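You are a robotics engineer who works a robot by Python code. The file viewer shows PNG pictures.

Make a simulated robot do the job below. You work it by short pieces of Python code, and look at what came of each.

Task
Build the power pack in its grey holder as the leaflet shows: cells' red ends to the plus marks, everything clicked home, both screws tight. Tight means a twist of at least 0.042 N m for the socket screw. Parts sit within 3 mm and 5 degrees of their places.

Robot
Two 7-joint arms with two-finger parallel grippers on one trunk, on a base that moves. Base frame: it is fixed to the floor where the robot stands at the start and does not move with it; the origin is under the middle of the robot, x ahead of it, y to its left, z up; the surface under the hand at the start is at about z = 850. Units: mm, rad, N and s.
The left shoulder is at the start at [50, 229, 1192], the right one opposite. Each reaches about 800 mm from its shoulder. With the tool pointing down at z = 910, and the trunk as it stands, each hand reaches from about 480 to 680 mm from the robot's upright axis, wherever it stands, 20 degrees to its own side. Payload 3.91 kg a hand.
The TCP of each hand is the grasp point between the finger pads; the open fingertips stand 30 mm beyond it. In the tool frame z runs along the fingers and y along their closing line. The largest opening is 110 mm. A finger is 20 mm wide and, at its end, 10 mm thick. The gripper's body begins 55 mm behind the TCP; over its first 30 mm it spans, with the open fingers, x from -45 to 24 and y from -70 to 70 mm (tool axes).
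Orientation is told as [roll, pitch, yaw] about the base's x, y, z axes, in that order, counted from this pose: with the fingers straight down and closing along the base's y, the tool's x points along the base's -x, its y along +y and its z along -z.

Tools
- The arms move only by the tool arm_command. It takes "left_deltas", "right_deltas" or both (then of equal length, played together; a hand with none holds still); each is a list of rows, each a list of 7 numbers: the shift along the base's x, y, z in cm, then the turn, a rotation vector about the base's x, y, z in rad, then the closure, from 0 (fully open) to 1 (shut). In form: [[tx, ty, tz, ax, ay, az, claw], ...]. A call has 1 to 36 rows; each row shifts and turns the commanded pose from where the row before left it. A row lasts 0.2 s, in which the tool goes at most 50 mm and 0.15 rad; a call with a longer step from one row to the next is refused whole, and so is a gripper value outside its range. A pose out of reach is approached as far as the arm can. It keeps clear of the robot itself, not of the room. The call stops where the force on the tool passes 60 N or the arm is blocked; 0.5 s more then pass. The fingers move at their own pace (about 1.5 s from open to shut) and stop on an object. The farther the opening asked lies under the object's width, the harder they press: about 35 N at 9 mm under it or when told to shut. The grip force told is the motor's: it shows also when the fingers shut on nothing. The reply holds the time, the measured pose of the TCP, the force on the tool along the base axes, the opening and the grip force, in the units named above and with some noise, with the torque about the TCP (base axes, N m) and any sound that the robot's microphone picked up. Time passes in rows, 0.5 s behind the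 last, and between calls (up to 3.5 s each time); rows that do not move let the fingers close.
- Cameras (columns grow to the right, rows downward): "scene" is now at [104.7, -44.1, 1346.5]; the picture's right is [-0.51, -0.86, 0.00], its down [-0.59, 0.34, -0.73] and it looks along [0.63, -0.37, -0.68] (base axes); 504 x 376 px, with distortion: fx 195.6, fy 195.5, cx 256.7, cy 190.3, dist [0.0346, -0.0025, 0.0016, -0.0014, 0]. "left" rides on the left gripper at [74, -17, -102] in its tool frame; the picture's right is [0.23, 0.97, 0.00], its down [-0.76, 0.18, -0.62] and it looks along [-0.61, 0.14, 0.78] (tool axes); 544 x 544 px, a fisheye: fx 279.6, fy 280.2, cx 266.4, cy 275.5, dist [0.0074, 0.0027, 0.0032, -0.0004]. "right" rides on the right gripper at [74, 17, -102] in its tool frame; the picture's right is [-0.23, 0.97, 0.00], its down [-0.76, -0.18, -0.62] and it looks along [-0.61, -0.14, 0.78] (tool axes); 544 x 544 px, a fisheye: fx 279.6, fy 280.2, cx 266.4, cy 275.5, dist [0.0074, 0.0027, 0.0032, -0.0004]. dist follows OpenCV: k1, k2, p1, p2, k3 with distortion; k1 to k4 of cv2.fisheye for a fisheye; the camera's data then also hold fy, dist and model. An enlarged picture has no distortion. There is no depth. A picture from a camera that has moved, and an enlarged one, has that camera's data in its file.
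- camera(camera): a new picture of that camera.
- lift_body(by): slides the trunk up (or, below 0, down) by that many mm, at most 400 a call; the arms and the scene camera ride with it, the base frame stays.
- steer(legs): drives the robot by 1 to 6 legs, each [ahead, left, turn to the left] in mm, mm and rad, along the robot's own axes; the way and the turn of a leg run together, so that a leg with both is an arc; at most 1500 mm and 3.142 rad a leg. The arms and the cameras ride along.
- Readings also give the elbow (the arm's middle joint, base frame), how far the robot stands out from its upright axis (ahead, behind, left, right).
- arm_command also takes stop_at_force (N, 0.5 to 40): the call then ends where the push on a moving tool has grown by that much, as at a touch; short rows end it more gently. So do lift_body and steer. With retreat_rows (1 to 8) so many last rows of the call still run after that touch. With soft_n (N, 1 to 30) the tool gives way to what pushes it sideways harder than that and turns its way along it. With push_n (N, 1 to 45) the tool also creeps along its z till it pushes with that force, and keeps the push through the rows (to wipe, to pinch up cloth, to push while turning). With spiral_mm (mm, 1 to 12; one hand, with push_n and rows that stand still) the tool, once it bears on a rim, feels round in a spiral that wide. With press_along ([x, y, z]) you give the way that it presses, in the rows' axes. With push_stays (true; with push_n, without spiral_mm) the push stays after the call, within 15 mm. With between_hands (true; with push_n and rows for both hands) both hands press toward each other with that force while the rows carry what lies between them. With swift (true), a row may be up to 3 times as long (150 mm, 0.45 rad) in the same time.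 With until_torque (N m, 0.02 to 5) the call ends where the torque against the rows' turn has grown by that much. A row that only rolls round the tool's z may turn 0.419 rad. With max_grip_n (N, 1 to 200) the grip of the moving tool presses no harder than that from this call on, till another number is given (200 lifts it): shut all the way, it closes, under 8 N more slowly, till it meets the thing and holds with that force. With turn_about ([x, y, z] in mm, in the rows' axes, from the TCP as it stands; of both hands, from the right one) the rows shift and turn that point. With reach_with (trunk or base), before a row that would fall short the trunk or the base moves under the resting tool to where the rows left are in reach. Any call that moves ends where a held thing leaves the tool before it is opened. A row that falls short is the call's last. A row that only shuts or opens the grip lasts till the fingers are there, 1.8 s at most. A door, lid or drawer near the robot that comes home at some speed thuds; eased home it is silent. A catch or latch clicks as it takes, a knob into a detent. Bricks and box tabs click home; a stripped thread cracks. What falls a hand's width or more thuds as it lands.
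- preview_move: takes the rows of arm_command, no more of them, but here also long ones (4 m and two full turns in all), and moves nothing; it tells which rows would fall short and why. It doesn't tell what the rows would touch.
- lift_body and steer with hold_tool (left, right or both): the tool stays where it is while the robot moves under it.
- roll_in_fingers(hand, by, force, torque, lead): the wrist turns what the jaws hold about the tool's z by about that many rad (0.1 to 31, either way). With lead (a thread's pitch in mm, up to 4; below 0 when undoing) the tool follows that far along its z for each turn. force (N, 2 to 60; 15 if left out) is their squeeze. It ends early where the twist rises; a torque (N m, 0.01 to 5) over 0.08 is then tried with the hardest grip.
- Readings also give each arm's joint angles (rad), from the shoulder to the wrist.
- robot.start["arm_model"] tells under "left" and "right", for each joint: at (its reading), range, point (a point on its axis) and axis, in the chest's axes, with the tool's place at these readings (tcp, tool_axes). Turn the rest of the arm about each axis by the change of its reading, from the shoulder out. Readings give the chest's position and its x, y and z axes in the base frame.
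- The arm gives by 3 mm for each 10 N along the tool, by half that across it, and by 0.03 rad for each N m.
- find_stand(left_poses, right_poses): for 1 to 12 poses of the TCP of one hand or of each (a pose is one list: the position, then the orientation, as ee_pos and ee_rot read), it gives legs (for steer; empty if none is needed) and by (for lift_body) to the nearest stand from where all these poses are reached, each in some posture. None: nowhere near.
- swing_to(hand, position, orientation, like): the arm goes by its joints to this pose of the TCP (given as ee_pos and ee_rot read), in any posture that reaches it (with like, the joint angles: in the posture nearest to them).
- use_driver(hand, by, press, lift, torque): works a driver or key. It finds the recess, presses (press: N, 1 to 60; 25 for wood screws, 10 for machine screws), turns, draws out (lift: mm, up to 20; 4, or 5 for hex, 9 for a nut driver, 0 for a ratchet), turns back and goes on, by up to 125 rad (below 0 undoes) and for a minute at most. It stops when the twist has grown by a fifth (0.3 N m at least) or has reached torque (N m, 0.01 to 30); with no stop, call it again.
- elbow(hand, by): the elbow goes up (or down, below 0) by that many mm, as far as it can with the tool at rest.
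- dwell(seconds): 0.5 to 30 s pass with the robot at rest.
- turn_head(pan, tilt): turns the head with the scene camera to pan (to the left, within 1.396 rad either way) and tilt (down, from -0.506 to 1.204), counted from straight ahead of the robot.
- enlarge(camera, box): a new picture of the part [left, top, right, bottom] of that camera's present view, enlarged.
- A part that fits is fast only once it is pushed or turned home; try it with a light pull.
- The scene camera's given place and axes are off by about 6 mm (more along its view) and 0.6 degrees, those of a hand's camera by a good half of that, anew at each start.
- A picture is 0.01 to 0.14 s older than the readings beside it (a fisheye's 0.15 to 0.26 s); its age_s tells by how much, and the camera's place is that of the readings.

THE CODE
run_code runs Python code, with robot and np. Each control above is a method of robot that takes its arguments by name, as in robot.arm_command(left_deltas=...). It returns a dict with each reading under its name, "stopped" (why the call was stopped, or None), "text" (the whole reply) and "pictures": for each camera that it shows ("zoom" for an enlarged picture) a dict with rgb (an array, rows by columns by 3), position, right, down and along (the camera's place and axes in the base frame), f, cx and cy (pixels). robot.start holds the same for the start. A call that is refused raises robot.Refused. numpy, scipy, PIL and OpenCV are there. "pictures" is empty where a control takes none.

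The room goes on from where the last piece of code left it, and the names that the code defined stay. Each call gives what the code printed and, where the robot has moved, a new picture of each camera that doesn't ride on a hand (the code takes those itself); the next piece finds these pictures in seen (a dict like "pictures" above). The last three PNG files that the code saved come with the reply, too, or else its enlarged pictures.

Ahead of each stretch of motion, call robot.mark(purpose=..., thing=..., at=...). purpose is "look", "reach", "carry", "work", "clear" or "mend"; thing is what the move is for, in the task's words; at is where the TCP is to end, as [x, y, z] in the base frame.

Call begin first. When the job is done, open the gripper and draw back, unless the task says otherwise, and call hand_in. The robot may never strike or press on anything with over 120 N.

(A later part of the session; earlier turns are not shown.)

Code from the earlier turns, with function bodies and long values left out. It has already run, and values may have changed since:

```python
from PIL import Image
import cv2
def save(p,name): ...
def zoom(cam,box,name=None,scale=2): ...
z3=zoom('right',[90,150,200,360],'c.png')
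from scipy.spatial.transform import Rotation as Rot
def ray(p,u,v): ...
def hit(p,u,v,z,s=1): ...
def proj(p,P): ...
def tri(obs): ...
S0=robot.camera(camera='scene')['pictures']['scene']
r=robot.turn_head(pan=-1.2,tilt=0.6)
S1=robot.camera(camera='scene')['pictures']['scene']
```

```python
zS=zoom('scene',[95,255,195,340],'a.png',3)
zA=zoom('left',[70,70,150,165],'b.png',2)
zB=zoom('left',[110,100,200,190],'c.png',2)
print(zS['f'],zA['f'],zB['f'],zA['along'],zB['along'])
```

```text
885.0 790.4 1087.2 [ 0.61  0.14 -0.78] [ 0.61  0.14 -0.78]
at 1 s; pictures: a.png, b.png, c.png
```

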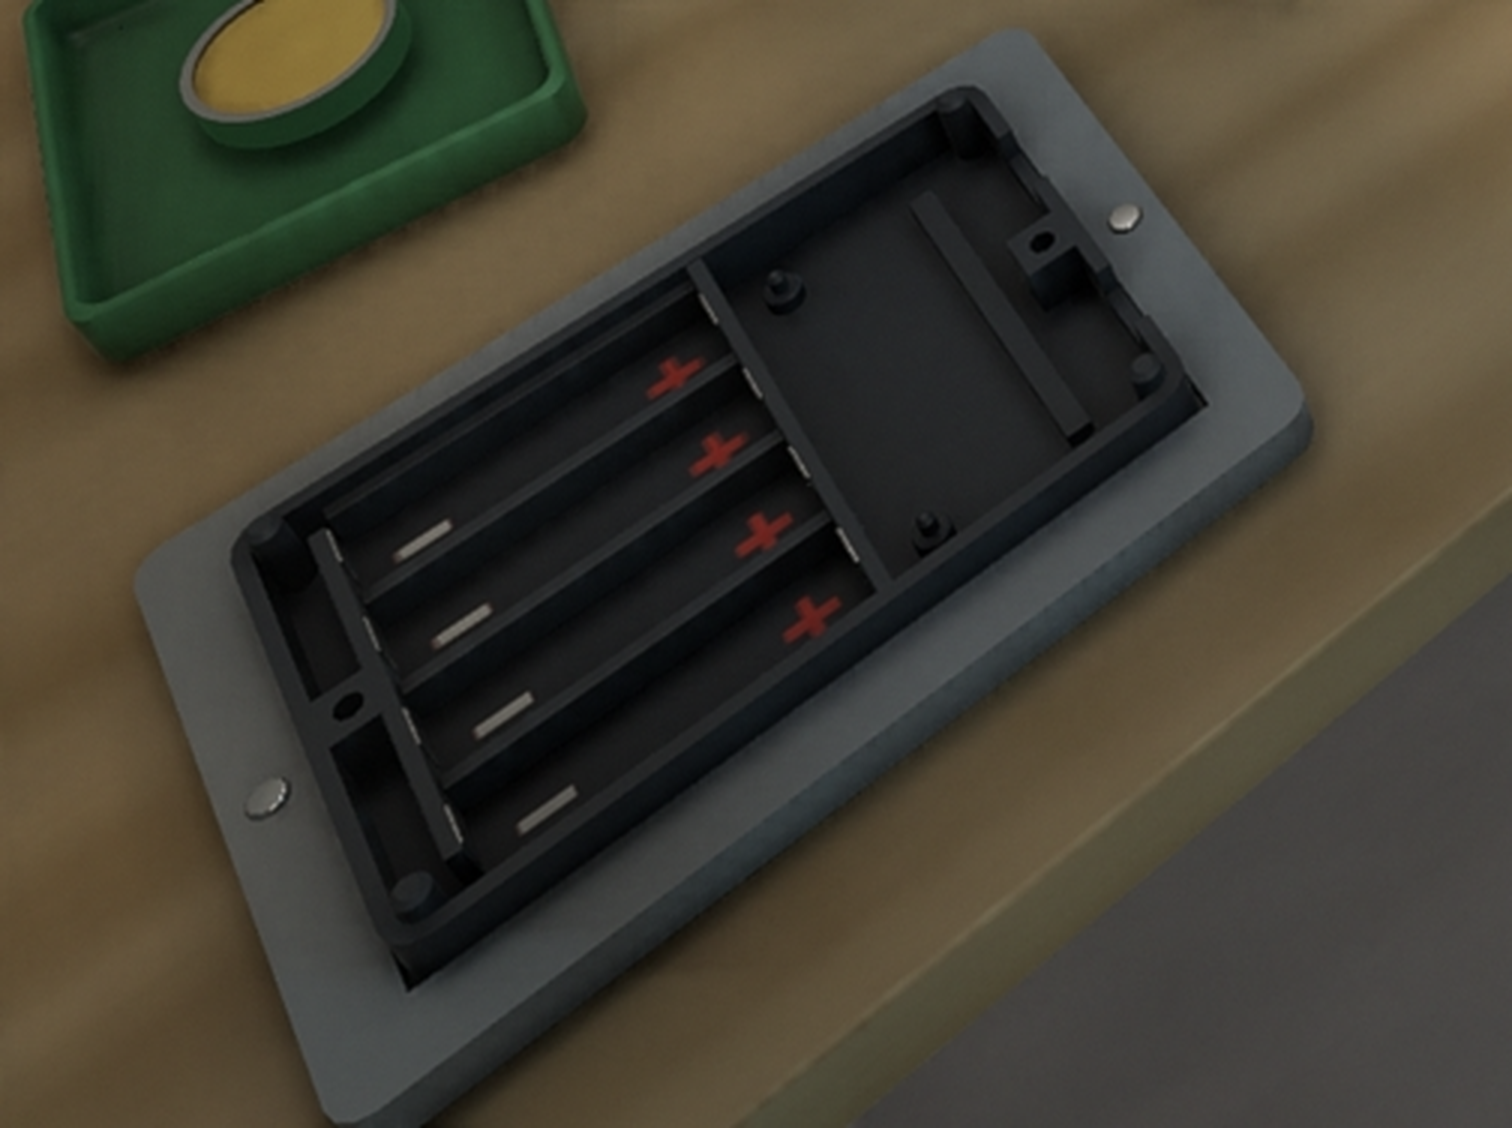

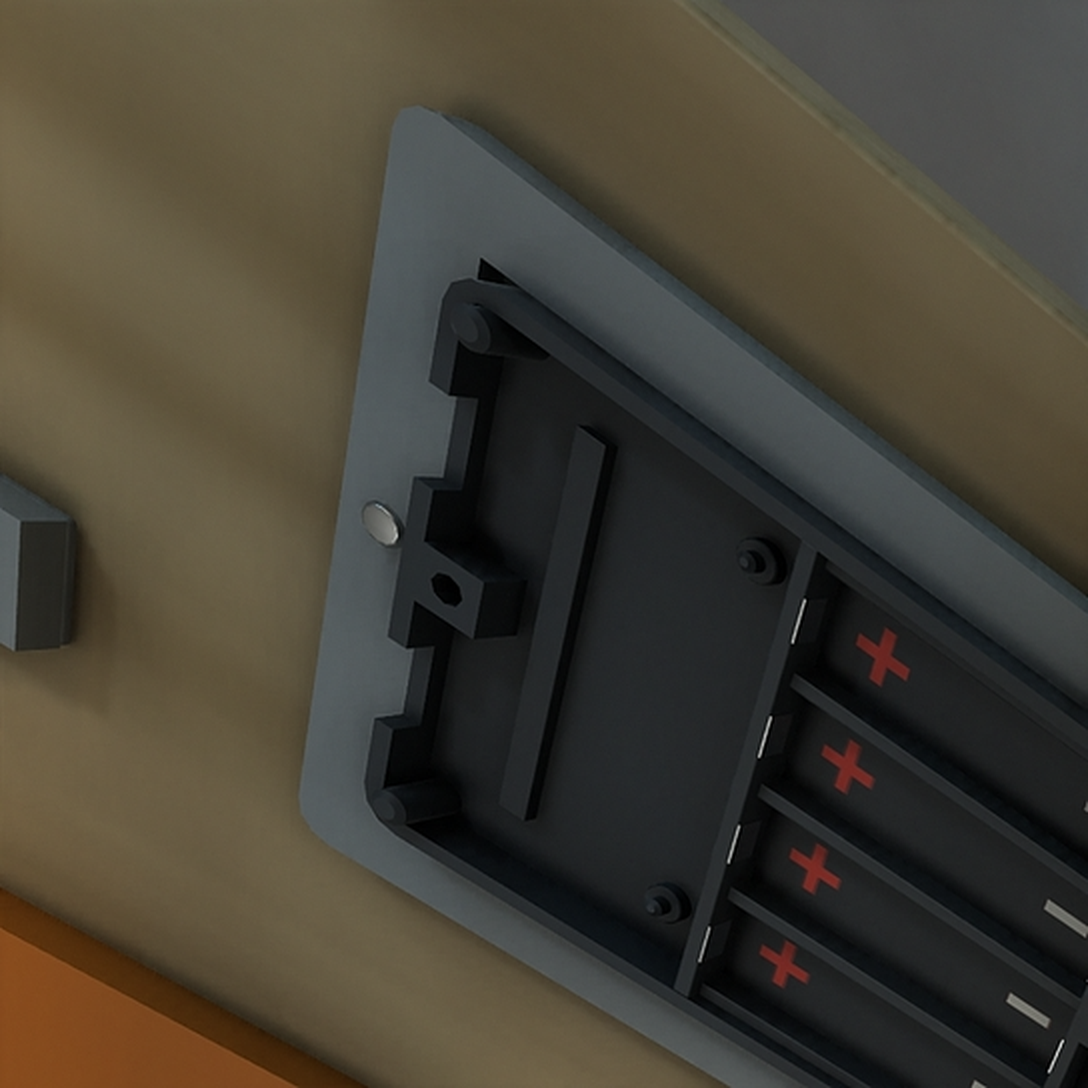

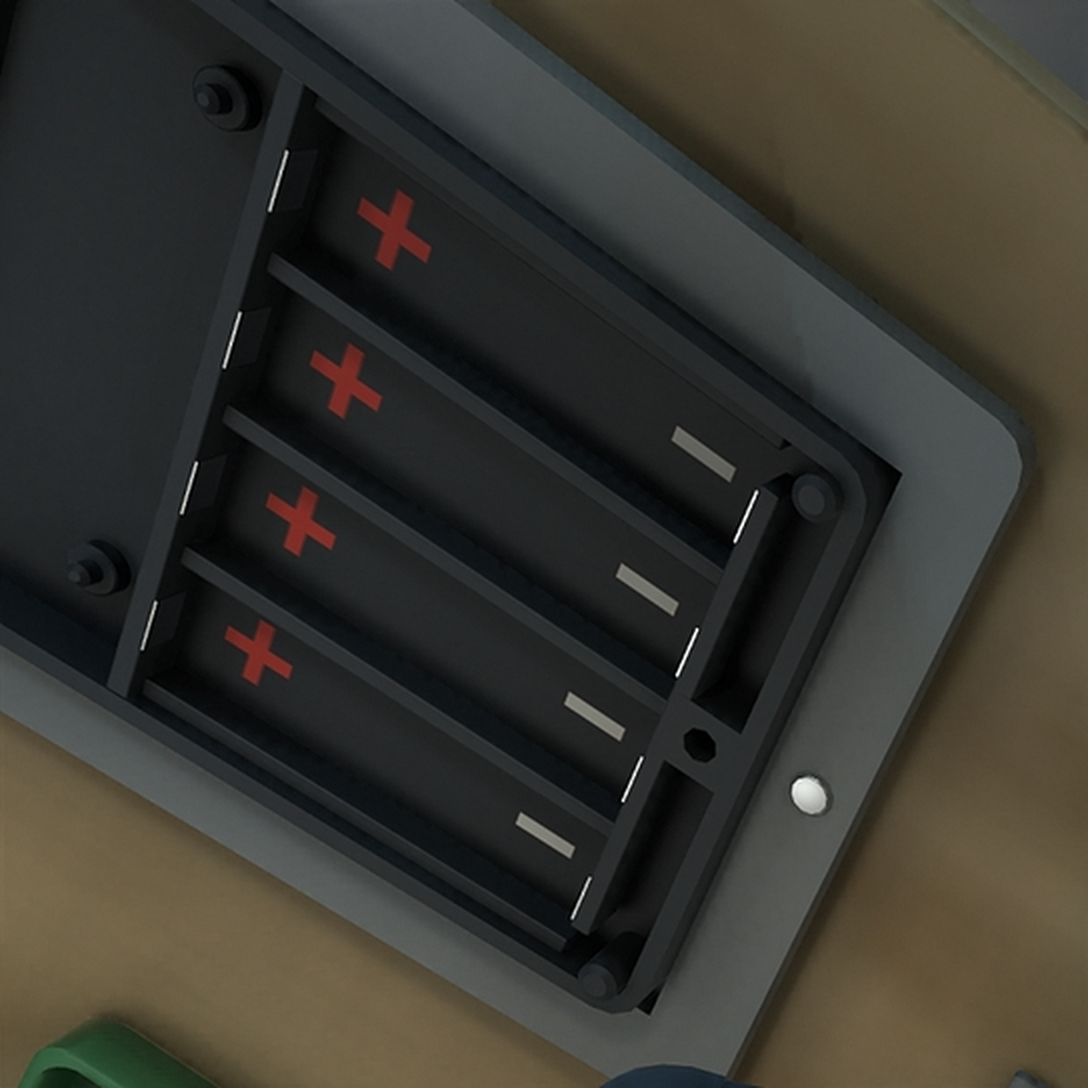

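```python
def o(p,u,v,s): return (p,(u+.5)/s-.5,(v+.5)/s-.5)
TH=-0.404
def uv(P,th=None):
    th=TH if th is None else th
    c,s=np.cos(th),np.sin(th); return np.array([c*P[0]+s*P[1],-s*P[0]+c*P[1],P[2]])
def xy(Q,th=None):
    th=TH if th is None else th
    c,s=np.cos(th),np.sin(th); return np.array([c*Q[0]-s*Q[1],s*Q[0]+c*Q[1],Q[2]])
pts=dict(holeL=[(348,706),(zB,700,746)],holeR=[(1043,242),(zA,446,589)],
 p1=[(812,618),(zB,394,229)],p2=[(763,534),(zB,345,381)],p3=[(718,454),(zB,300,522)],p4=[(675,377),(zB,258,653)],
 m1=[(547,811),(zB,703,452)],m4=[(423,540),(zB,545,835)],
 postLn=[(412,889),(zB,812,496)],postLf=[(266,531),(zB,595,980)],postRn=[(1146,366),(zA,467,326)],postRf=[(953,103),(zA,386,806)],
 pinN=[(927,517),(zB,205,98)],pinF=[(777,276),(zB,78,574)],
 cP1=[(848,545),(zB,279,181)],cP4=[(708,308),(zB,149,626)],cM1=[(453,823),(zB,746,517)],cM4=[(334,545),(zB,581,898)],
 rivL=[(267,797),(zB,809,794)],rivR=[(1125,217),(zA,381,523)],pockLn=[(409,992),(zB,902,473)],pockRn=[(1209,405),(zA,481,258)],
 railN=[(1078,428),(zA,594,434)],railF=[(921,196),(zA,513,811)],rib1=[(828,517),(zB,274,262)],rib2=[(780,436),(zB,228,414)])
for k,(a,b) in pts.items():
    X,e=tri([o(zS,*a,3),o(b[0],b[1],b[2],2)]); print(k,X,uv(X),e)
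```

```text
holeL [ 442.   -182.76  889.69] [478.26   5.7  889.69] [5.68, 5.68]
holeR [ 396.71 -294.7   884.97] [ 480.62 -115.03  884.97] [3.85, 3.85]
p1 [ 391.24 -226.55  872.86] [448.8  -54.51 872.86] [5.11, 5.11]
p2 [ 410.16 -234.25  874.77] [469.23 -54.16 874.77] [4.97, 4.97]
p3 [ 428.92 -242.07  876.27] [489.55 -53.97 876.27] [4.75, 4.75]
p4 [ 447.37 -249.73  878.11] [509.53 -53.77 878.11] [4.41, 4.41]
m1 [ 407.83 -186.21  873.72] [448.2  -10.91 873.72] [6.0, 6.0]
m4 [ 463.05 -209.54  880.22] [508.15 -10.65 880.22] [5.1, 5.1]
postLn [ 406.58 -166.79  889.93] [439.41   6.47 889.93] [6.09, 6.09]
postLf [ 476.39 -196.79  897.16] [515.4    6.32 897.16] [5.38, 5.38]
postRn [ 359.52 -281.09  885.97] [ 441.07 -117.13  885.97] [4.27, 4.27]
postRf [ 432.3  -310.44  890.83] [ 519.53 -115.51  890.83] [3.7, 3.7]
pinN [ 381.66 -246.16  878.69] [447.7  -76.31 878.69] [4.71, 4.71]
pinF [ 440.85 -270.31  883.97] [511.62 -75.25 883.97] [3.85, 3.85]
cP1 [ 387.6  -235.46  884.19] [448.96 -64.14 884.19] [4.92, 4.92]
cP4 [ 443.65 -258.49  889.61] [509.54 -63.29 889.61] [4.11, 4.11]
cM1 [ 411.93 -176.8   886.06] [448.27  -0.64 886.06] [5.92, 5.92]
cM4 [ 466.49 -200.09  892.77] [507.59  -0.6  892.77] [5.06, 5.06]
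rivL [ 447.54 -169.29  882.02] [478.06  20.27 882.02] [6.06, 6.06]
rivR [ 390.89 -308.67  876.57] [ 480.76 -130.16  876.57] [3.68, 3.68]
pockLn [ 403.86 -158.28  875.78] [433.57  13.22 875.78] [6.36, 6.36]
pockRn [ 351.05 -284.52  872.79] [ 434.63 -123.62  872.79] [4.44, 4.44]
railN [ 370.07 -270.82  874.57] [ 446.74 -103.54  874.57] [4.23, 4.23]
railF [ 431.41 -296.23  878.67] [ 513.13 -102.79  878.67] [3.45, 3.45]
rib1 [ 397.27 -239.06  880.72] [459.26 -63.65 880.72] [4.83, 4.83]
rib2 [ 416.07 -246.8   882.64] [479.6  -63.37 882.64] [4.63, 4.63]
at 1 s; pictures: none, as the robot has not moved
```

```python
zF1=zoom('left',[110,170,200,260],'a.png',2)
zF2=zoom('left',[330,215,420,305],'b.png',2)
zG=zoom('scene',[0,240,84,320],'c.png',2)
def Rtool(rpy): return Rot.from_euler('xyz',rpy).as_matrix()@np.diag([-1,1,-1.])
r=robot.camera(camera='left'); print(r.keys())
p=r['pictures']['left']; st=robot.start
Rt=Rtool(st['left_ee_rot']); print(Rt.T@(p['position']-st['left_ee_pos'])); np.set_printoptions(precision=4); print(Rt.T@np.stack([p['right'],p['down'],p['along']],1)); np.set_printoptions(precision=2)
```

```text
dict_keys(['stopped', 'text', 'taken', 'pictures'])
[  73.5  -17.9 -100.2]
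[[ 0.2284 -0.7621 -0.6059]
 [ 0.9736  0.1784  0.1426]
 [-0.0006 -0.6224  0.7827]]
at 1 s; pictures: a.png, b.png, c.png
```

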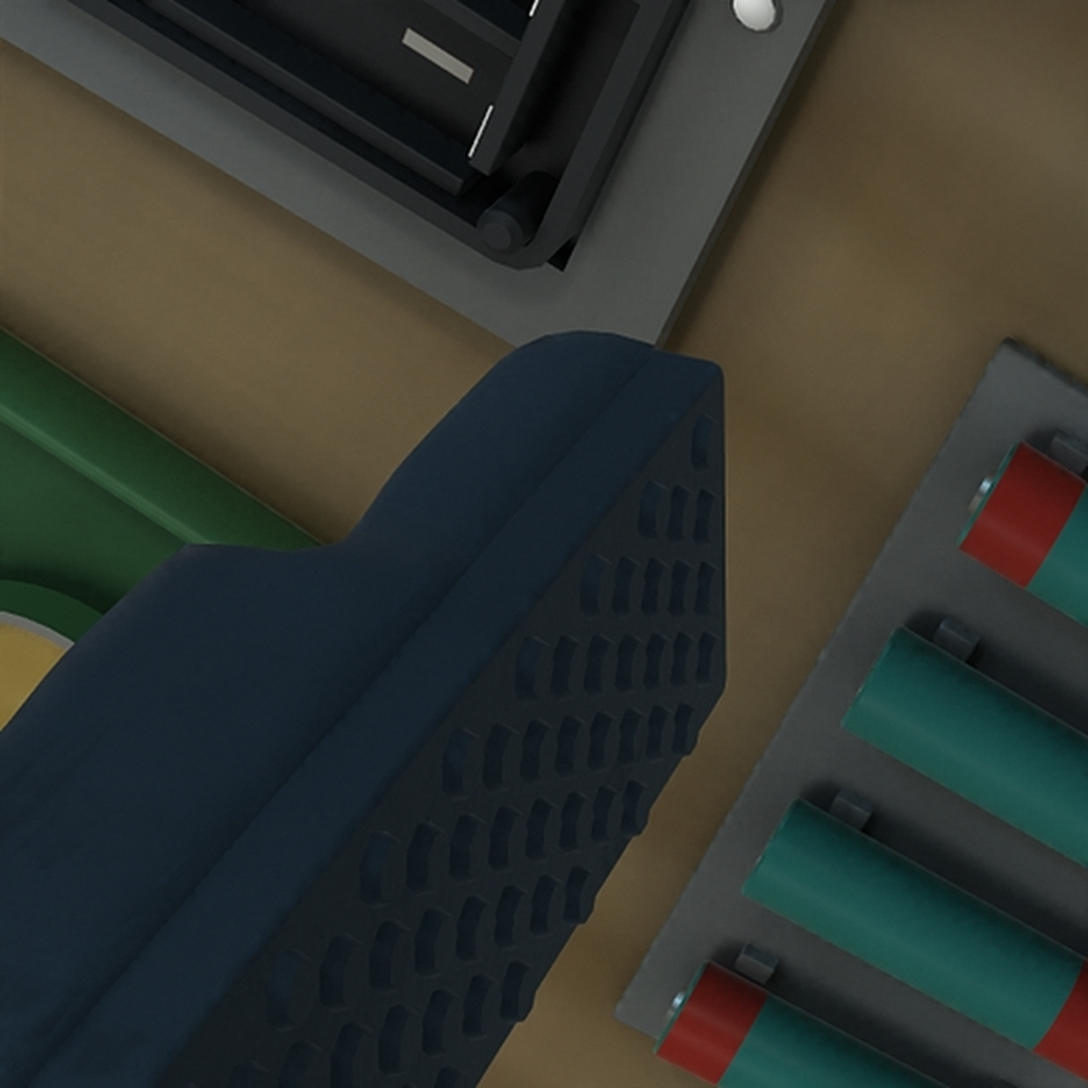

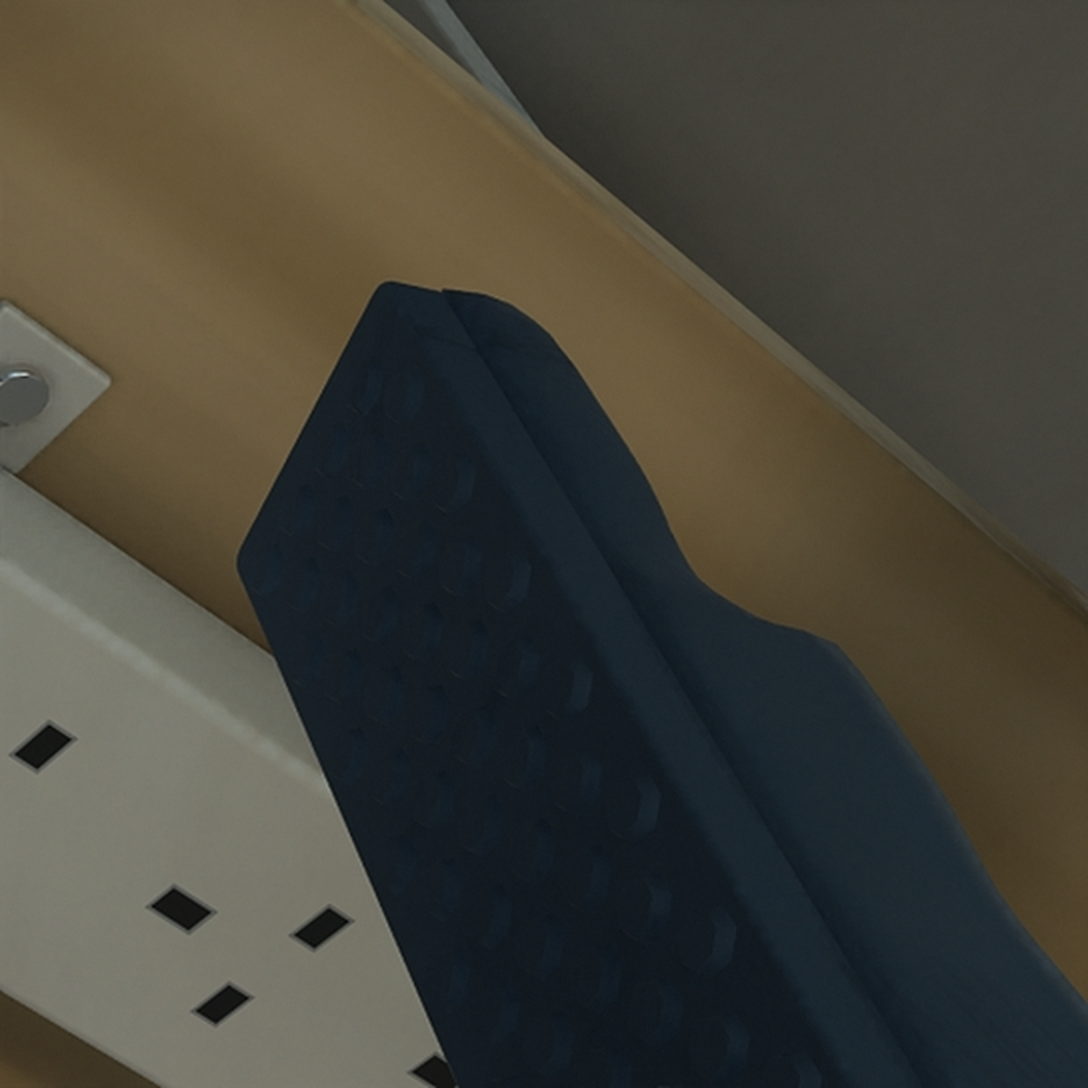

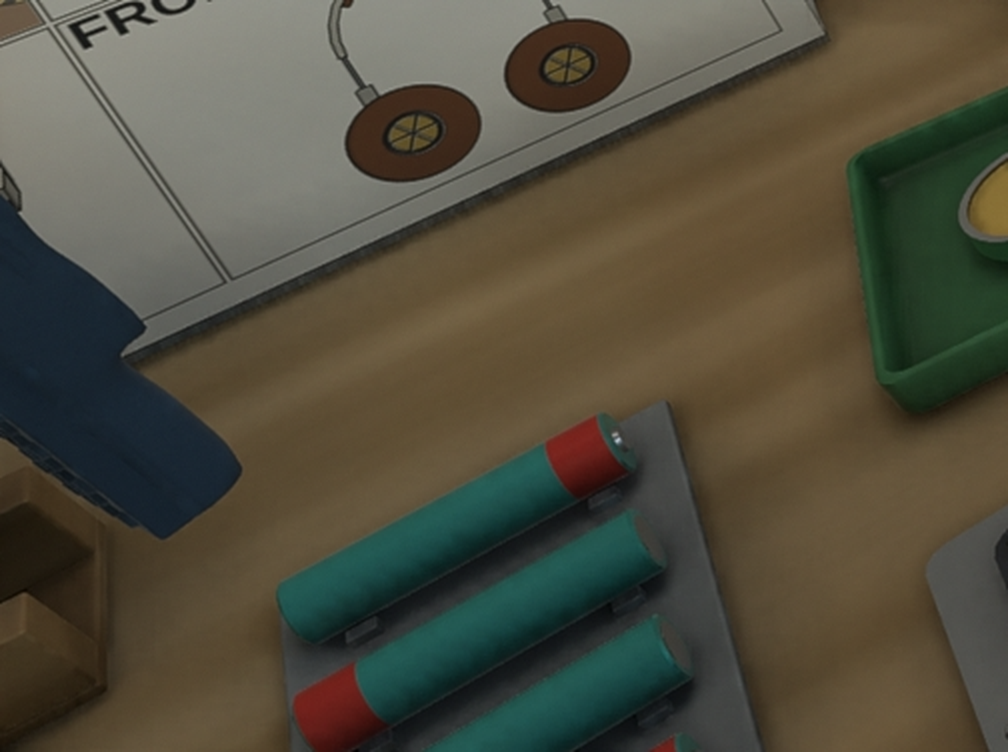

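```python
E=np.array(st['left_ee_pos'])
for zz,y,obs in [(zF1,-55,[(724,365),(726,692)]),(zF2,55,[(381,279),(235,562)])]:
    for x,ob in zip((10,-10),obs):
        P=E+Rt@np.array([x,y,30]); q=proj(zz,P)[0]*2+.5
        print(x,y,q,ob, Rt.T@(hit(zz,*ob,E[2]-30,2)-E))
# reach study
AM=st['arm_model']
def fk(side,q):
    m=AM[side]; T=np.eye(4); pts=[]
    for i in range(7):
        a=np.array(m['axis'][i]);a/=np.linalg.norm(a);pt=np.array(m['point'][i]);R=Rot.from_rotvec(a*(q[i]-m['at'][i])).as_matrix()
        pts.append((T@np.r_[pt,1])[:3])
        A=np.eye(4);A[:3,:3]=R;A[:3,3]=pt-R@pt;T=T@A
    return (T@np.r_[m['tcp'],1])[:3],T[:3,:3]@np.array(m['tool_axes']).T,np.array(pts)
print(fk('left',st['left_joint angles']))
def P6(u,v,z,yaw): return list(xy([u,v,z]))+[0,0,TH+yaw]
Lp=[P6(470,112,900,0),P6(570,112,900,0),P6(520,112,900,np.pi),P6(611,246,890,0),P6(450,-33,900,0),P6(510,-33,900,np.pi),P6(635,-165,890,np.pi/2),P6(535,-200,910,0),P6(482,-118,920,0),P6(482,8,920,0)]
Rp=[P6(467,-620,885,np.pi/2),P6(482,-95,890,np.pi/2)]
print(robot.find_stand(left_poses=Lp,right_poses=Rp)['text'])
print(robot.find_stand(left_poses=Lp)['text'])
```

```text
10 -55 [740.03 437.99] (724, 365) [ 13.76 -55.8   30.  ]
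-10 -55 [739.67 770.56] (726, 692) [ -5.14 -55.74  30.  ]
10 55 [398.49 357.48] (381, 279) [14.2  51.91 30.  ]
-10 55 [242.43 645.92] (235, 562) [-4.55 52.07 30.  ]
(array([411.62, -61.69, -65.06]), array([[-1.,  0., -0.],
       [ 0.,  1., -0.],
       [ 0., -0., -1.]]), array([[ 50.  , 164.6 ,   0.  ],
       [ 50.  , 229.  ,   0.  ],
       [141.61, 233.85,  15.48],
       [355.6 , 225.54,  55.56],
       [386.83, 135.83,  79.72],
       [411.77, -61.56, 124.94],
       [411.76, -61.6 ,  69.94]]))
legs: [[150.0, -225.0, 0.0], [0.0, 0.0, -0.262]]
by: 0.0
legs: [[150.0, -225.0, 0.0], [0.0, 0.0, -0.262]]
by: 0.0
at 1 s; pictures: scene
```

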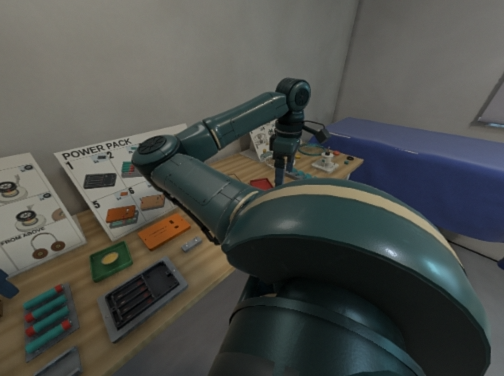

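```python
zb=zoom('right',[100,158,182,240],'a.png',2)
zRF1=zoom('right',[110,215,200,305],'b.png',2)
zRF2=zoom('right',[330,170,420,260],'c.png',2)
from scipy.optimize import least_squares
def ik(side,P,R,q0):
    rg=np.array(AM[side]['range'])
    def f(q):
        p,r,_=fk(side,q); return np.r_[(p-P),200*Rot.from_matrix(r@R.T).as_rotvec(),0.3*(q-q0)]
    s=least_squares(f,np.clip(q0,rg[:,0]+.06,rg[:,1]-.06),bounds=(rg[:,0]+.05,rg[:,1]-.05)); return s.x,np.linalg.norm(s.fun[:6])
TL=[(470,112,900,0),(570,112,900,0),(611,246,890,0),(450,-33,900,0),(510,-33,900,0),(635,-165,890,0),(535,-200,910,0),(482,-118,920,0),(482,8,920,0),(450,-33,1000,0)]
TR=[(467,-620,885,0),(482,-100,890,0),(482,-100,980,0),(770,-610,880,0)]
for su,sv,zc in [(90,-150,1191),(90,-150,1120),(120,-170,1150)]:
    print('stand',su,sv,zc)
    for side,T in (('left',TL),('right',TR)):
        for u,v,z,yaw in T:
            q,e=ik(side,np.array([u-su,v-sv,z-zc]),Rtool([0,0,yaw]),np.array(AM[side]['at'])); print(side,u,v,z,q,round(e,1))
```

```text
stand 90 -150 1191
left 470 112 900 [ 1.37  1.1  -1.68  2.07  1.35 -1.36  0.99] 0.0
left 570 112 900 [ 1.38  0.88 -1.62  1.65  1.43 -1.38  0.79] 0.0
left 611 246 890 [ 1.35  0.96 -1.59  1.29  1.5  -1.35  0.33] 0.0
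left 450 -33 900 [ 1.35  0.68 -1.68  2.07  1.3  -1.44  1.42] 0.0
left 510 -33 900 [ 1.37  0.62 -1.65  1.85  1.36 -1.43  1.25] 0.0
left 635 -165 890 [ 1.38  0.01 -1.63  0.93  1.46 -1.41  0.94] 0.0
left 535 -200 910 [ 1.4   0.08 -1.65  1.4   1.42 -1.46  1.33] 0.0
left 482 -118 920 [ 1.4   0.38 -1.64  1.83  1.38 -1.49  1.46] 0.0
left 482 8 920 [ 1.39  0.79 -1.63  2.02  1.37 -1.46  1.25] 0.0
left 450 -33 1000 [ 1.5   0.69 -1.5   2.13  1.54 -1.62  1.44] 0.0
right 467 -620 885 [ 1.3  -0.25  1.65  1.75  1.86  1.48  1.62] 0.0
right 482 -100 890 [ 1.27 -0.35  2.52  0.08  0.94  1.63  2.95] 193.7
right 482 -100 980 [ 1.47 -0.35  2.52  0.08  0.96  1.85  2.95] 211.4
right 770 -610 880 [1.36 0.28 1.52 0.13 1.72 1.22 2.72] 52.0
stand 90 -150 1120
left 470 112 900 [ 1.47  1.13 -1.56  2.12  1.49 -1.53  0.99] 0.0
left 570 112 900 [ 1.48  0.91 -1.54  1.7   1.51 -1.54  0.79] 0.0
left 611 246 890 [ 1.46  1.   -1.54  1.35  1.53 -1.5   0.35] 0.0
left 450 -33 900 [ 1.46  0.69 -1.55  2.13  1.47 -1.57  1.44] 0.0
left 510 -33 900 [ 1.47  0.64 -1.55  1.9   1.48 -1.56  1.26] 0.0
left 635 -165 890 [ 1.49  0.04 -1.57  1.01  1.51 -1.52  0.97] 0.0
left 535 -200 910 [ 1.51  0.09 -1.56  1.45  1.51 -1.57  1.35] 0.0
left 482 -118 920 [ 1.5   0.39 -1.53  1.87  1.52 -1.6   1.48] 0.0
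left 482 8 920 [ 1.49  0.8  -1.51  2.06  1.52 -1.6   1.26] 0.0
left 450 -33 1000 [ 1.61  0.67 -1.37  2.11  1.71 -1.75  1.45] 0.0
right 467 -620 885 [ 1.37 -0.25  1.5   1.81  1.76  1.63  1.6 ] 0.0
right 482 -100 890 [ 1.42 -0.35  2.52  0.08  0.95  1.8   2.95] 208.5
right 482 -100 980 [ 1.63 -0.35  2.52  0.08  0.97  1.96  2.95] 217.9
right 770 -610 880 [1.48 0.29 1.56 0.13 1.63 1.34 2.72] 44.9
stand 120 -170 1150
left 470 112 900 [ 1.43  1.25 -1.63  2.21  1.42 -1.44  0.97] 0.0
left 570 112 900 [ 1.43  1.02 -1.58  1.81  1.47 -1.46  0.8 ] 0.0
left 611 246 890 [ 1.41  1.11 -1.57  1.44  1.52 -1.42  0.34] 0.0
left 450 -33 900 [ 1.4   0.78 -1.62  2.24  1.38 -1.52  1.47] 0.0
left 510 -33 900 [ 1.42  0.73 -1.6   2.02  1.41 -1.5   1.3 ] 0.0
left 635 -165 890 [ 1.44  0.16 -1.6   1.23  1.47 -1.48  1.08] 0.0
left 535 -200 910 [ 1.46  0.18 -1.6   1.62  1.46 -1.53  1.44] 0.0
left 482 -118 920 [ 1.45  0.47 -1.58  2.01  1.45 -1.56  1.54] 0.0
left 482 8 920 [ 1.44  0.9  -1.57  2.18  1.45 -1.53  1.28] 0.0
left 450 -33 1000 [ 1.56  0.77 -1.41  2.26  1.66 -1.7   1.49] 0.0
right 467 -620 885 [ 1.33 -0.32  1.57  1.94  1.82  1.58  1.52] 0.0
right 482 -100 890 [ 1.32 -0.35  2.52  0.08  1.01  1.74  2.95] 225.6
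right 482 -100 980 [ 1.54 -0.35  2.52  0.08  1.02  1.94  2.95] 240.9
right 770 -610 880 [1.44 0.27 1.64 0.13 1.56 1.37 2.74] 21.6
at 1 s; pictures: a.png, b.png, c.png
```

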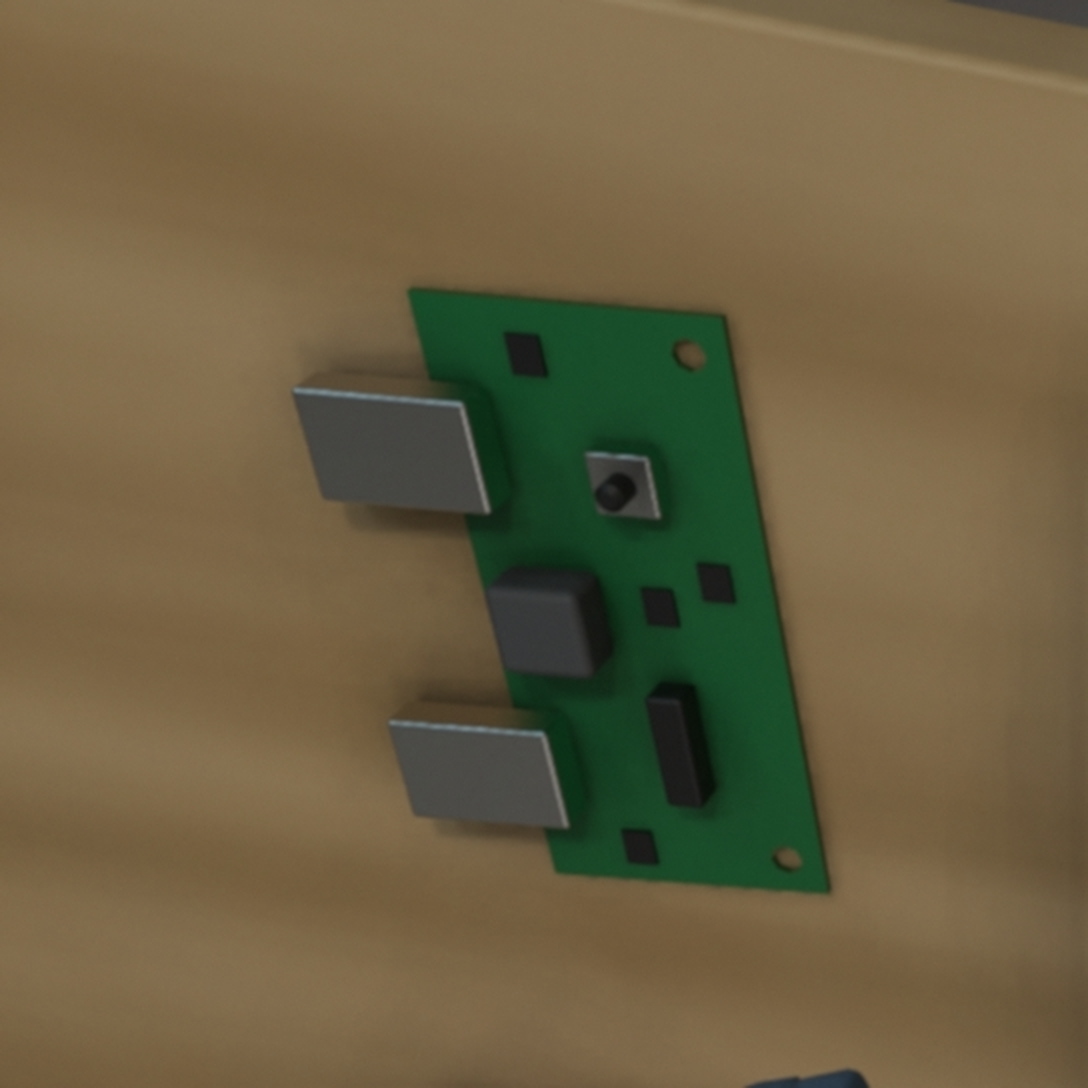

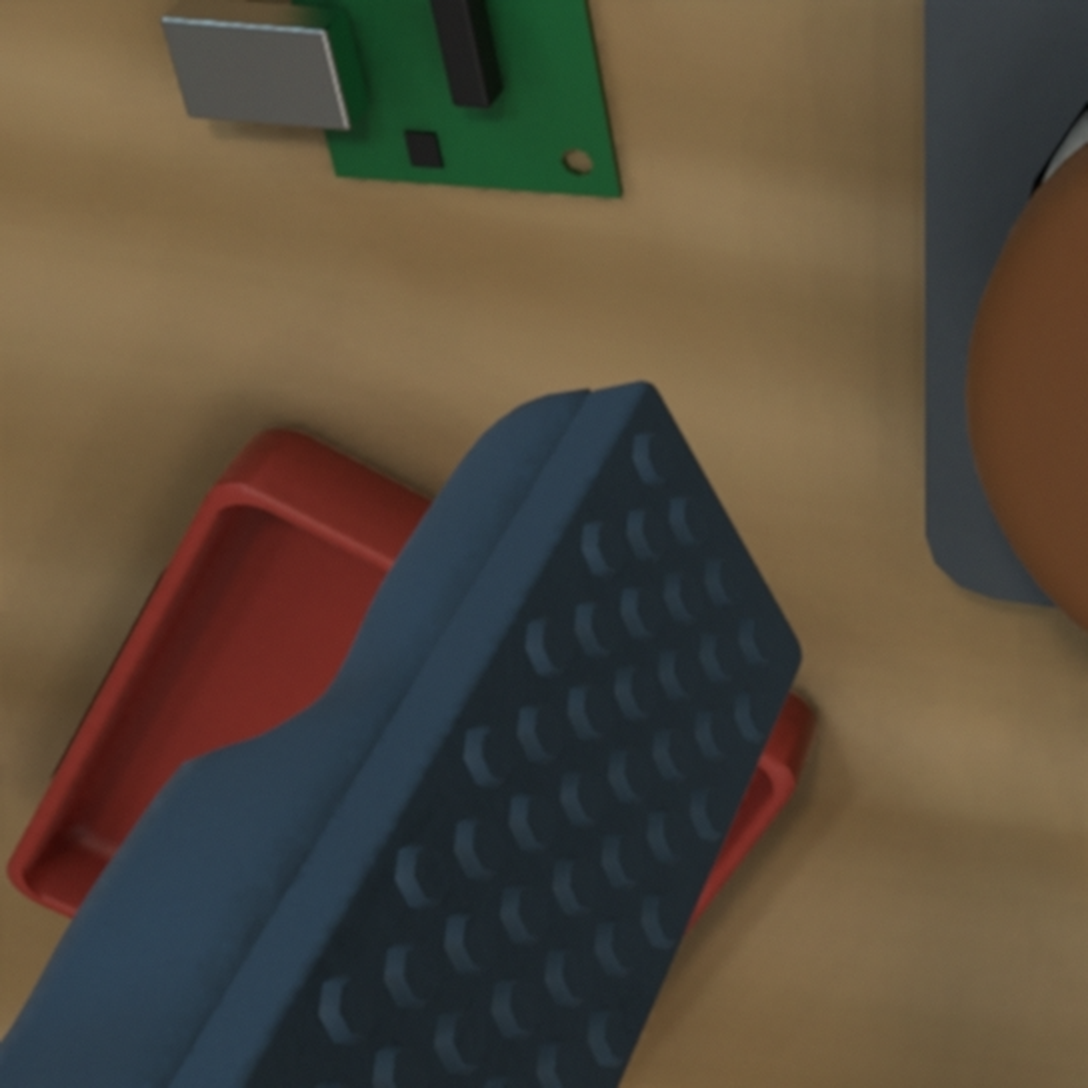

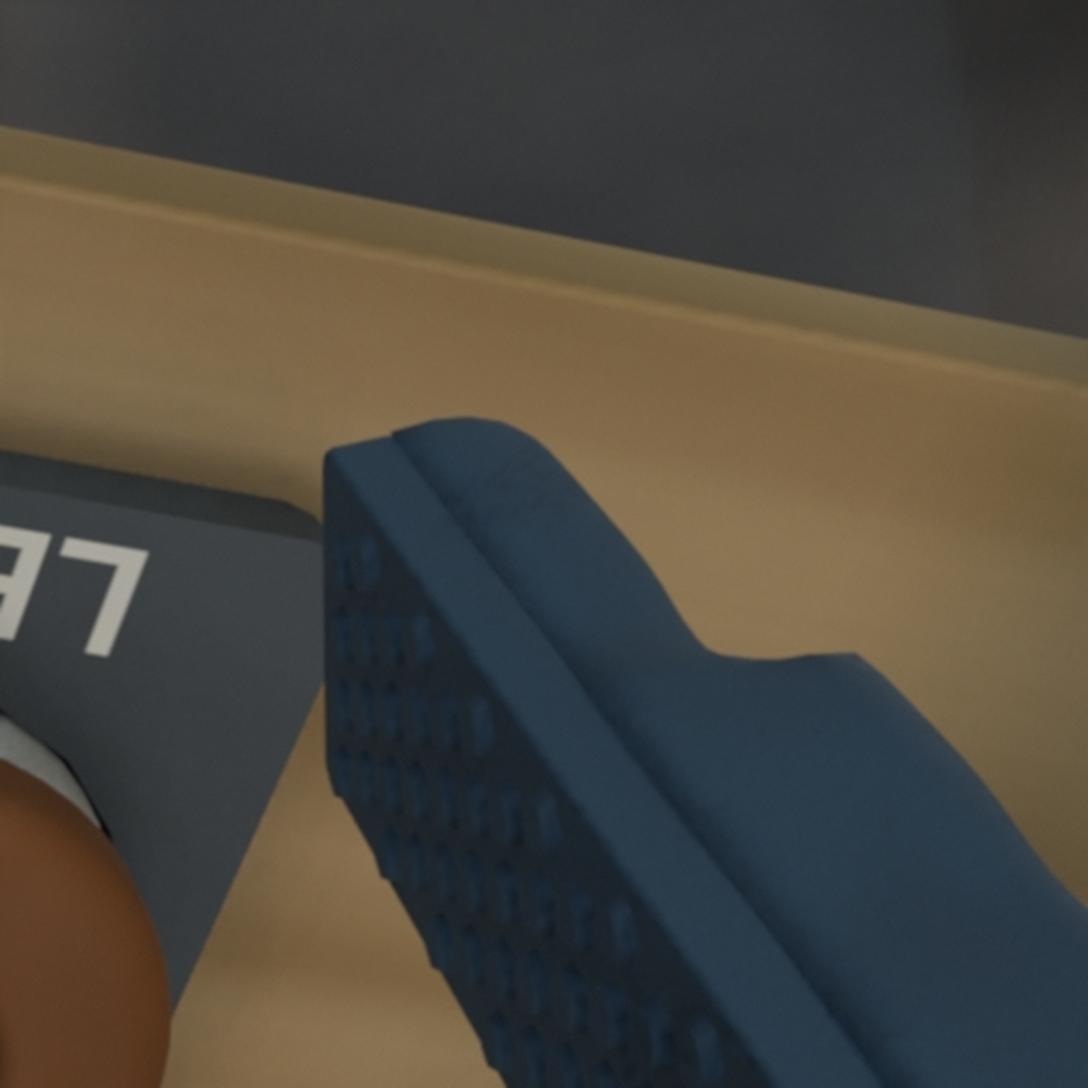

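```python
def emul(su,sv,h,W,dz=0):
    cur=np.array(st['left_ee_pos']);cy=0;rows=[]
    for u,v,z,yaw in W:
        P=uv([u-su,v-sv,z-dz],h); y=yaw-h
        rows.append(list((P-cur)/10)+[0,0,y-cy,0.3]);cur=P;cy=y
    return robot.preview_move(left_deltas=rows)['text']
pi=np.pi
W1=[(470,112,900,0),(450,-33,900,0),(503,112,900,0),(480,40,930,-pi/2),(470,-33,900,-pi),(536,112,900,-pi),(500,40,930,-pi/2),(490,-33,900,0),(570,112,900,0),(510,-33,900,0),(480,-330,990,-.8),(467,-620,885,-pi/2+.08),(480,-330,990,-pi/2),(482,-100,890,-pi/2),(611,246,885,-.7),(465,-85,900,-.7)]
W2=[(635,-165,885,-pi/2),(482,-55,900,-pi/2),(535,-200,910,-pi/2),(482,-118,910,-pi/2),(482,8,910,-pi/2)]
for su,sv,h,dz in [(80,-300,-.45,0),(90,-280,-.5,0),(70,-300,-.45,-50)]:
    print(su,sv,h,dz,emul(su,sv,h,W1,dz),emul(su,sv,h,W2,dz))
    q=np.array(AM['left']['at'])
    for u,v,z,yaw in W1+W2:
        q0=np.array(AM['left']['at']);q0[6]=0.7+yaw
        q,e=ik('left',uv([u-su,v-sv,z-dz-1192],h),Rtool([0,0,yaw-h]),q0);print('  ',u,v,z,round(yaw,2),q,round(e,1))
```

```text
80 -300 -0.45 0 every row is in reach every row is in reach
   470 112 900 0 [ 1.42  2.14 -1.86  2.05  1.45 -1.17  0.37] 0.0
   450 -33 900 0 [ 1.37  1.9  -1.85  2.39  1.26 -1.21  0.99] 0.0
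   503 112 900 0 [ 1.44  2.04 -1.84  1.96  1.48 -1.19  0.37] 0.0
   480 40 930 -1.57 [ 1.46  2.05 -1.77  2.22  1.43 -1.31 -0.94] 0.0
   470 -33 900 -3.14 [ 1.38  1.85 -1.83  2.33  1.29 -1.21 -2.17] 0.0
   536 112 900 -3.14 [ 1.44  1.94 -1.82  1.85  1.51 -1.2  -2.78] 0.0
   500 40 930 -1.57 [ 1.47  1.99 -1.76  2.15  1.45 -1.31 -0.94] 0.0
   490 -33 900 0 [ 1.38  1.8  -1.81  2.26  1.33 -1.22  0.95] 0.0
   570 112 900 0 [ 1.44  1.84 -1.8   1.73  1.55 -1.21  0.34] 0.0
   510 -33 900 0 [ 1.39  1.76 -1.79  2.19  1.36 -1.23  0.92] 0.0
   480 -330 990 -0.8 [ 1.46  0.78 -1.49  2.12  1.51 -1.61  0.98] 0.0
   467 -620 885 -1.49 [ 1.34 -0.24 -1.64  0.85  1.41 -1.42  0.07] 0.0
   480 -330 990 -1.57 [ 1.46  0.78 -1.49  2.12  1.51 -1.61  0.21] 0.0
   482 -100 890 -1.57 [ 1.33  1.59 -1.79  2.32  1.25 -1.24 -0.34] 0.0
   611 246 885 -0.7 [ 1.41  1.69 -1.88  1.09  1.82 -1.17 -0.9 ] 0.0
   465 -85 900 -0.7 [ 1.35  1.69 -1.8   2.38  1.25 -1.25  0.5 ] 0.0
   635 -165 885 -1.57 [ 1.32  1.16 -1.62  1.71  1.43 -1.31 -0.54] 0.0
   482 -55 900 -1.57 [ 1.37  1.76 -1.81  2.31  1.3  -1.23 -0.52] 0.0
   535 -200 910 -1.57 [ 1.33  1.21 -1.62  2.11  1.35 -1.38 -0.19] 0.0
   482 -118 910 -1.57 [ 1.36  1.55 -1.74  2.35  1.3  -1.31 -0.29] 0.0
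   482 8 910 -1.57 [ 1.41  1.95 -1.81  2.25  1.37 -1.24 -0.79] 0.0
90 -280 -0.5 0 left hand would fall short: row 1, 2 (row 1: joint 4 at its end (1 is at the shoulder); short by 331.0 mm and 0.244 rad; another posture of the arm reaches the last pose; with reach_with the robot looks for a place from which the rows are in reach) every row is in reach
   470 112 900 0 [ 1.41  2.24 -1.88  2.14  1.42 -1.15  0.42] 0.0
   450 -33 900 0 [ 1.37  1.95 -1.89  2.46  1.21 -1.2   1.07] 0.2
   503 112 900 0 [ 1.43  2.14 -1.86  2.05  1.45 -1.18  0.42] 0.0
   480 40 930 -1.57 [ 1.46  2.13 -1.79  2.3   1.4  -1.3  -0.88] 0.0
   470 -33 900 -3.14 [ 1.37  1.9  -1.86  2.4   1.25 -1.21 -2.09] 0.0
   536 112 900 -3.14 [ 1.44  2.04 -1.84  1.94  1.48 -1.19 -2.73] 0.0
   500 40 930 -1.57 [ 1.46  2.07 -1.78  2.24  1.42 -1.3  -0.89] 0.0
   490 -33 900 0 [ 1.38  1.86 -1.83  2.34  1.29 -1.21  1.03] 0.0
   570 112 900 0 [ 1.44  1.94 -1.82  1.83  1.52 -1.2   0.4 ] 0.0
   510 -33 900 0 [ 1.39  1.81 -1.81  2.27  1.32 -1.22  1.  ] 0.0
   480 -330 990 -0.8 [ 1.46  0.78 -1.49  2.14  1.51 -1.62  1.06] 0.0
   467 -620 885 -1.49 [ 1.35 -0.24 -1.64  0.82  1.42 -1.42  0.09] 0.0
   480 -330 990 -1.57 [ 1.46  0.78 -1.49  2.14  1.51 -1.62  0.29] 0.0
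   482 -100 890 -1.57 [ 1.32  1.62 -1.81  2.38  1.21 -1.23 -0.24] 0.0
   611 246 885 -0.7 [ 1.48  1.82 -1.92  1.24  1.75 -1.16 -0.82] 0.0
   465 -85 900 -0.7 [ 1.35  1.71 -1.83  2.45  1.21 -1.25  0.59] 0.0
   635 -165 885 -1.57 [ 1.32  1.2  -1.63  1.79  1.41 -1.3  -0.46] 0.0
   482 -55 900 -1.57 [ 1.37  1.8  -1.83  2.38  1.26 -1.23 -0.44] 0.0
   535 -200 910 -1.57 [ 1.33  1.23 -1.63  2.17  1.34 -1.38 -0.1 ] 0.0
   482 -118 910 -1.57 [ 1.35  1.57 -1.76  2.41  1.27 -1.31 -0.19] 0.0
   482 8 910 -1.57 [ 1.41  2.01 -1.83  2.33  1.33 -1.23 -0.73] 0.0
70 -300 -0.45 -50 every row is in reach every row is in reach
   470 112 900 0 [ 1.53  2.18 -1.73  2.07  1.5  -1.39  0.35] 0.0
   450 -33 900 0 [ 1.48  1.94 -1.73  2.41  1.41 -1.39  0.93] 0.0
   503 112 900 0 [ 1.53  2.07 -1.72  1.97  1.52 -1.39  0.35] 0.0
   480 40 930 -1.57 [ 1.57  2.06 -1.65  2.22  1.52 -1.51 -0.96] 0.0
   470 -33 900 -3.14 [ 1.49  1.89 -1.71  2.35  1.43 -1.39 -2.22] 0.0
   536 112 900 -3.14 [ 1.53  1.97 -1.71  1.86  1.54 -1.39 -2.8 ] 0.0
   500 40 930 -1.57 [ 1.57  2.   -1.65  2.15  1.53 -1.51 -0.97] 0.0
   490 -33 900 0 [ 1.49  1.84 -1.7   2.28  1.45 -1.4   0.9 ] 0.0
   570 112 900 0 [ 1.52  1.86 -1.7   1.73  1.56 -1.39  0.32] 0.0
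   510 -33 900 0 [ 1.49  1.79 -1.69  2.21  1.47 -1.4   0.88] 0.0
   480 -330 990 -0.8 [ 1.58  0.78 -1.45  2.08  1.64 -1.68  0.95] 0.0
   467 -620 885 -1.49 [ 1.44 -0.22 -1.6   0.89  1.47 -1.49  0.07] 0.0
   480 -330 990 -1.57 [ 1.58  0.78 -1.45  2.08  1.64 -1.68  0.18] 0.0
   482 -100 890 -1.57 [ 1.44  1.63 -1.69  2.34  1.4  -1.38 -0.4 ] 0.0
   611 246 885 -0.7 [ 1.49  1.72 -1.75  1.1   1.7  -1.34 -0.88] 0.0
   465 -85 900 -0.7 [ 1.46  1.72 -1.69  2.4   1.41 -1.41  0.44] 0.0
   635 -165 885 -1.57 [ 1.41  1.17 -1.57  1.72  1.48 -1.43 -0.57] 0.0
   482 -55 900 -1.57 [ 1.48  1.79 -1.7   2.33  1.44 -1.4  -0.58] 0.0
   535 -200 910 -1.57 [ 1.43  1.22 -1.56  2.12  1.47 -1.49 -0.22] 0.0
   482 -118 910 -1.57 [ 1.47  1.58 -1.64  2.36  1.45 -1.45 -0.34] 0.0
   482 8 910 -1.57 [ 1.52  1.97 -1.69  2.26  1.48 -1.43 -0.83] 0.0
at 1 s; pictures: scene
```

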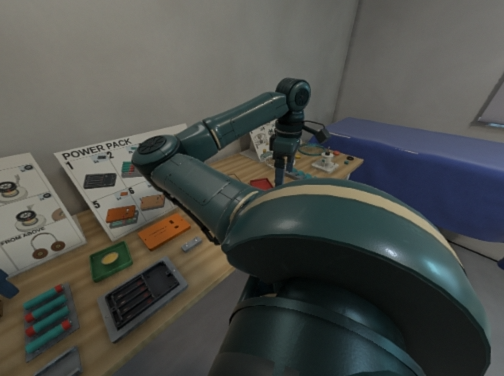

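```python
zScr=zoom('left',[15,95,65,145],'a.png',2)
zBut=zoom('left',[210,240,300,330],'b.png',2)
zCov=zoom('scene',[130,200,214,263],'c.png',3)
print(hit(S1,1050,540,600,3),hit(S1,1500,700,600,3),hit(S1,1088,480,850,3))
```

```text
[ -127.17 -1497.96   600.  ] [ -819.1  -1211.94   600.  ] [ -133.33 -1303.44   850.  ]
at 1 s; pictures: a.png, b.png, c.png
```

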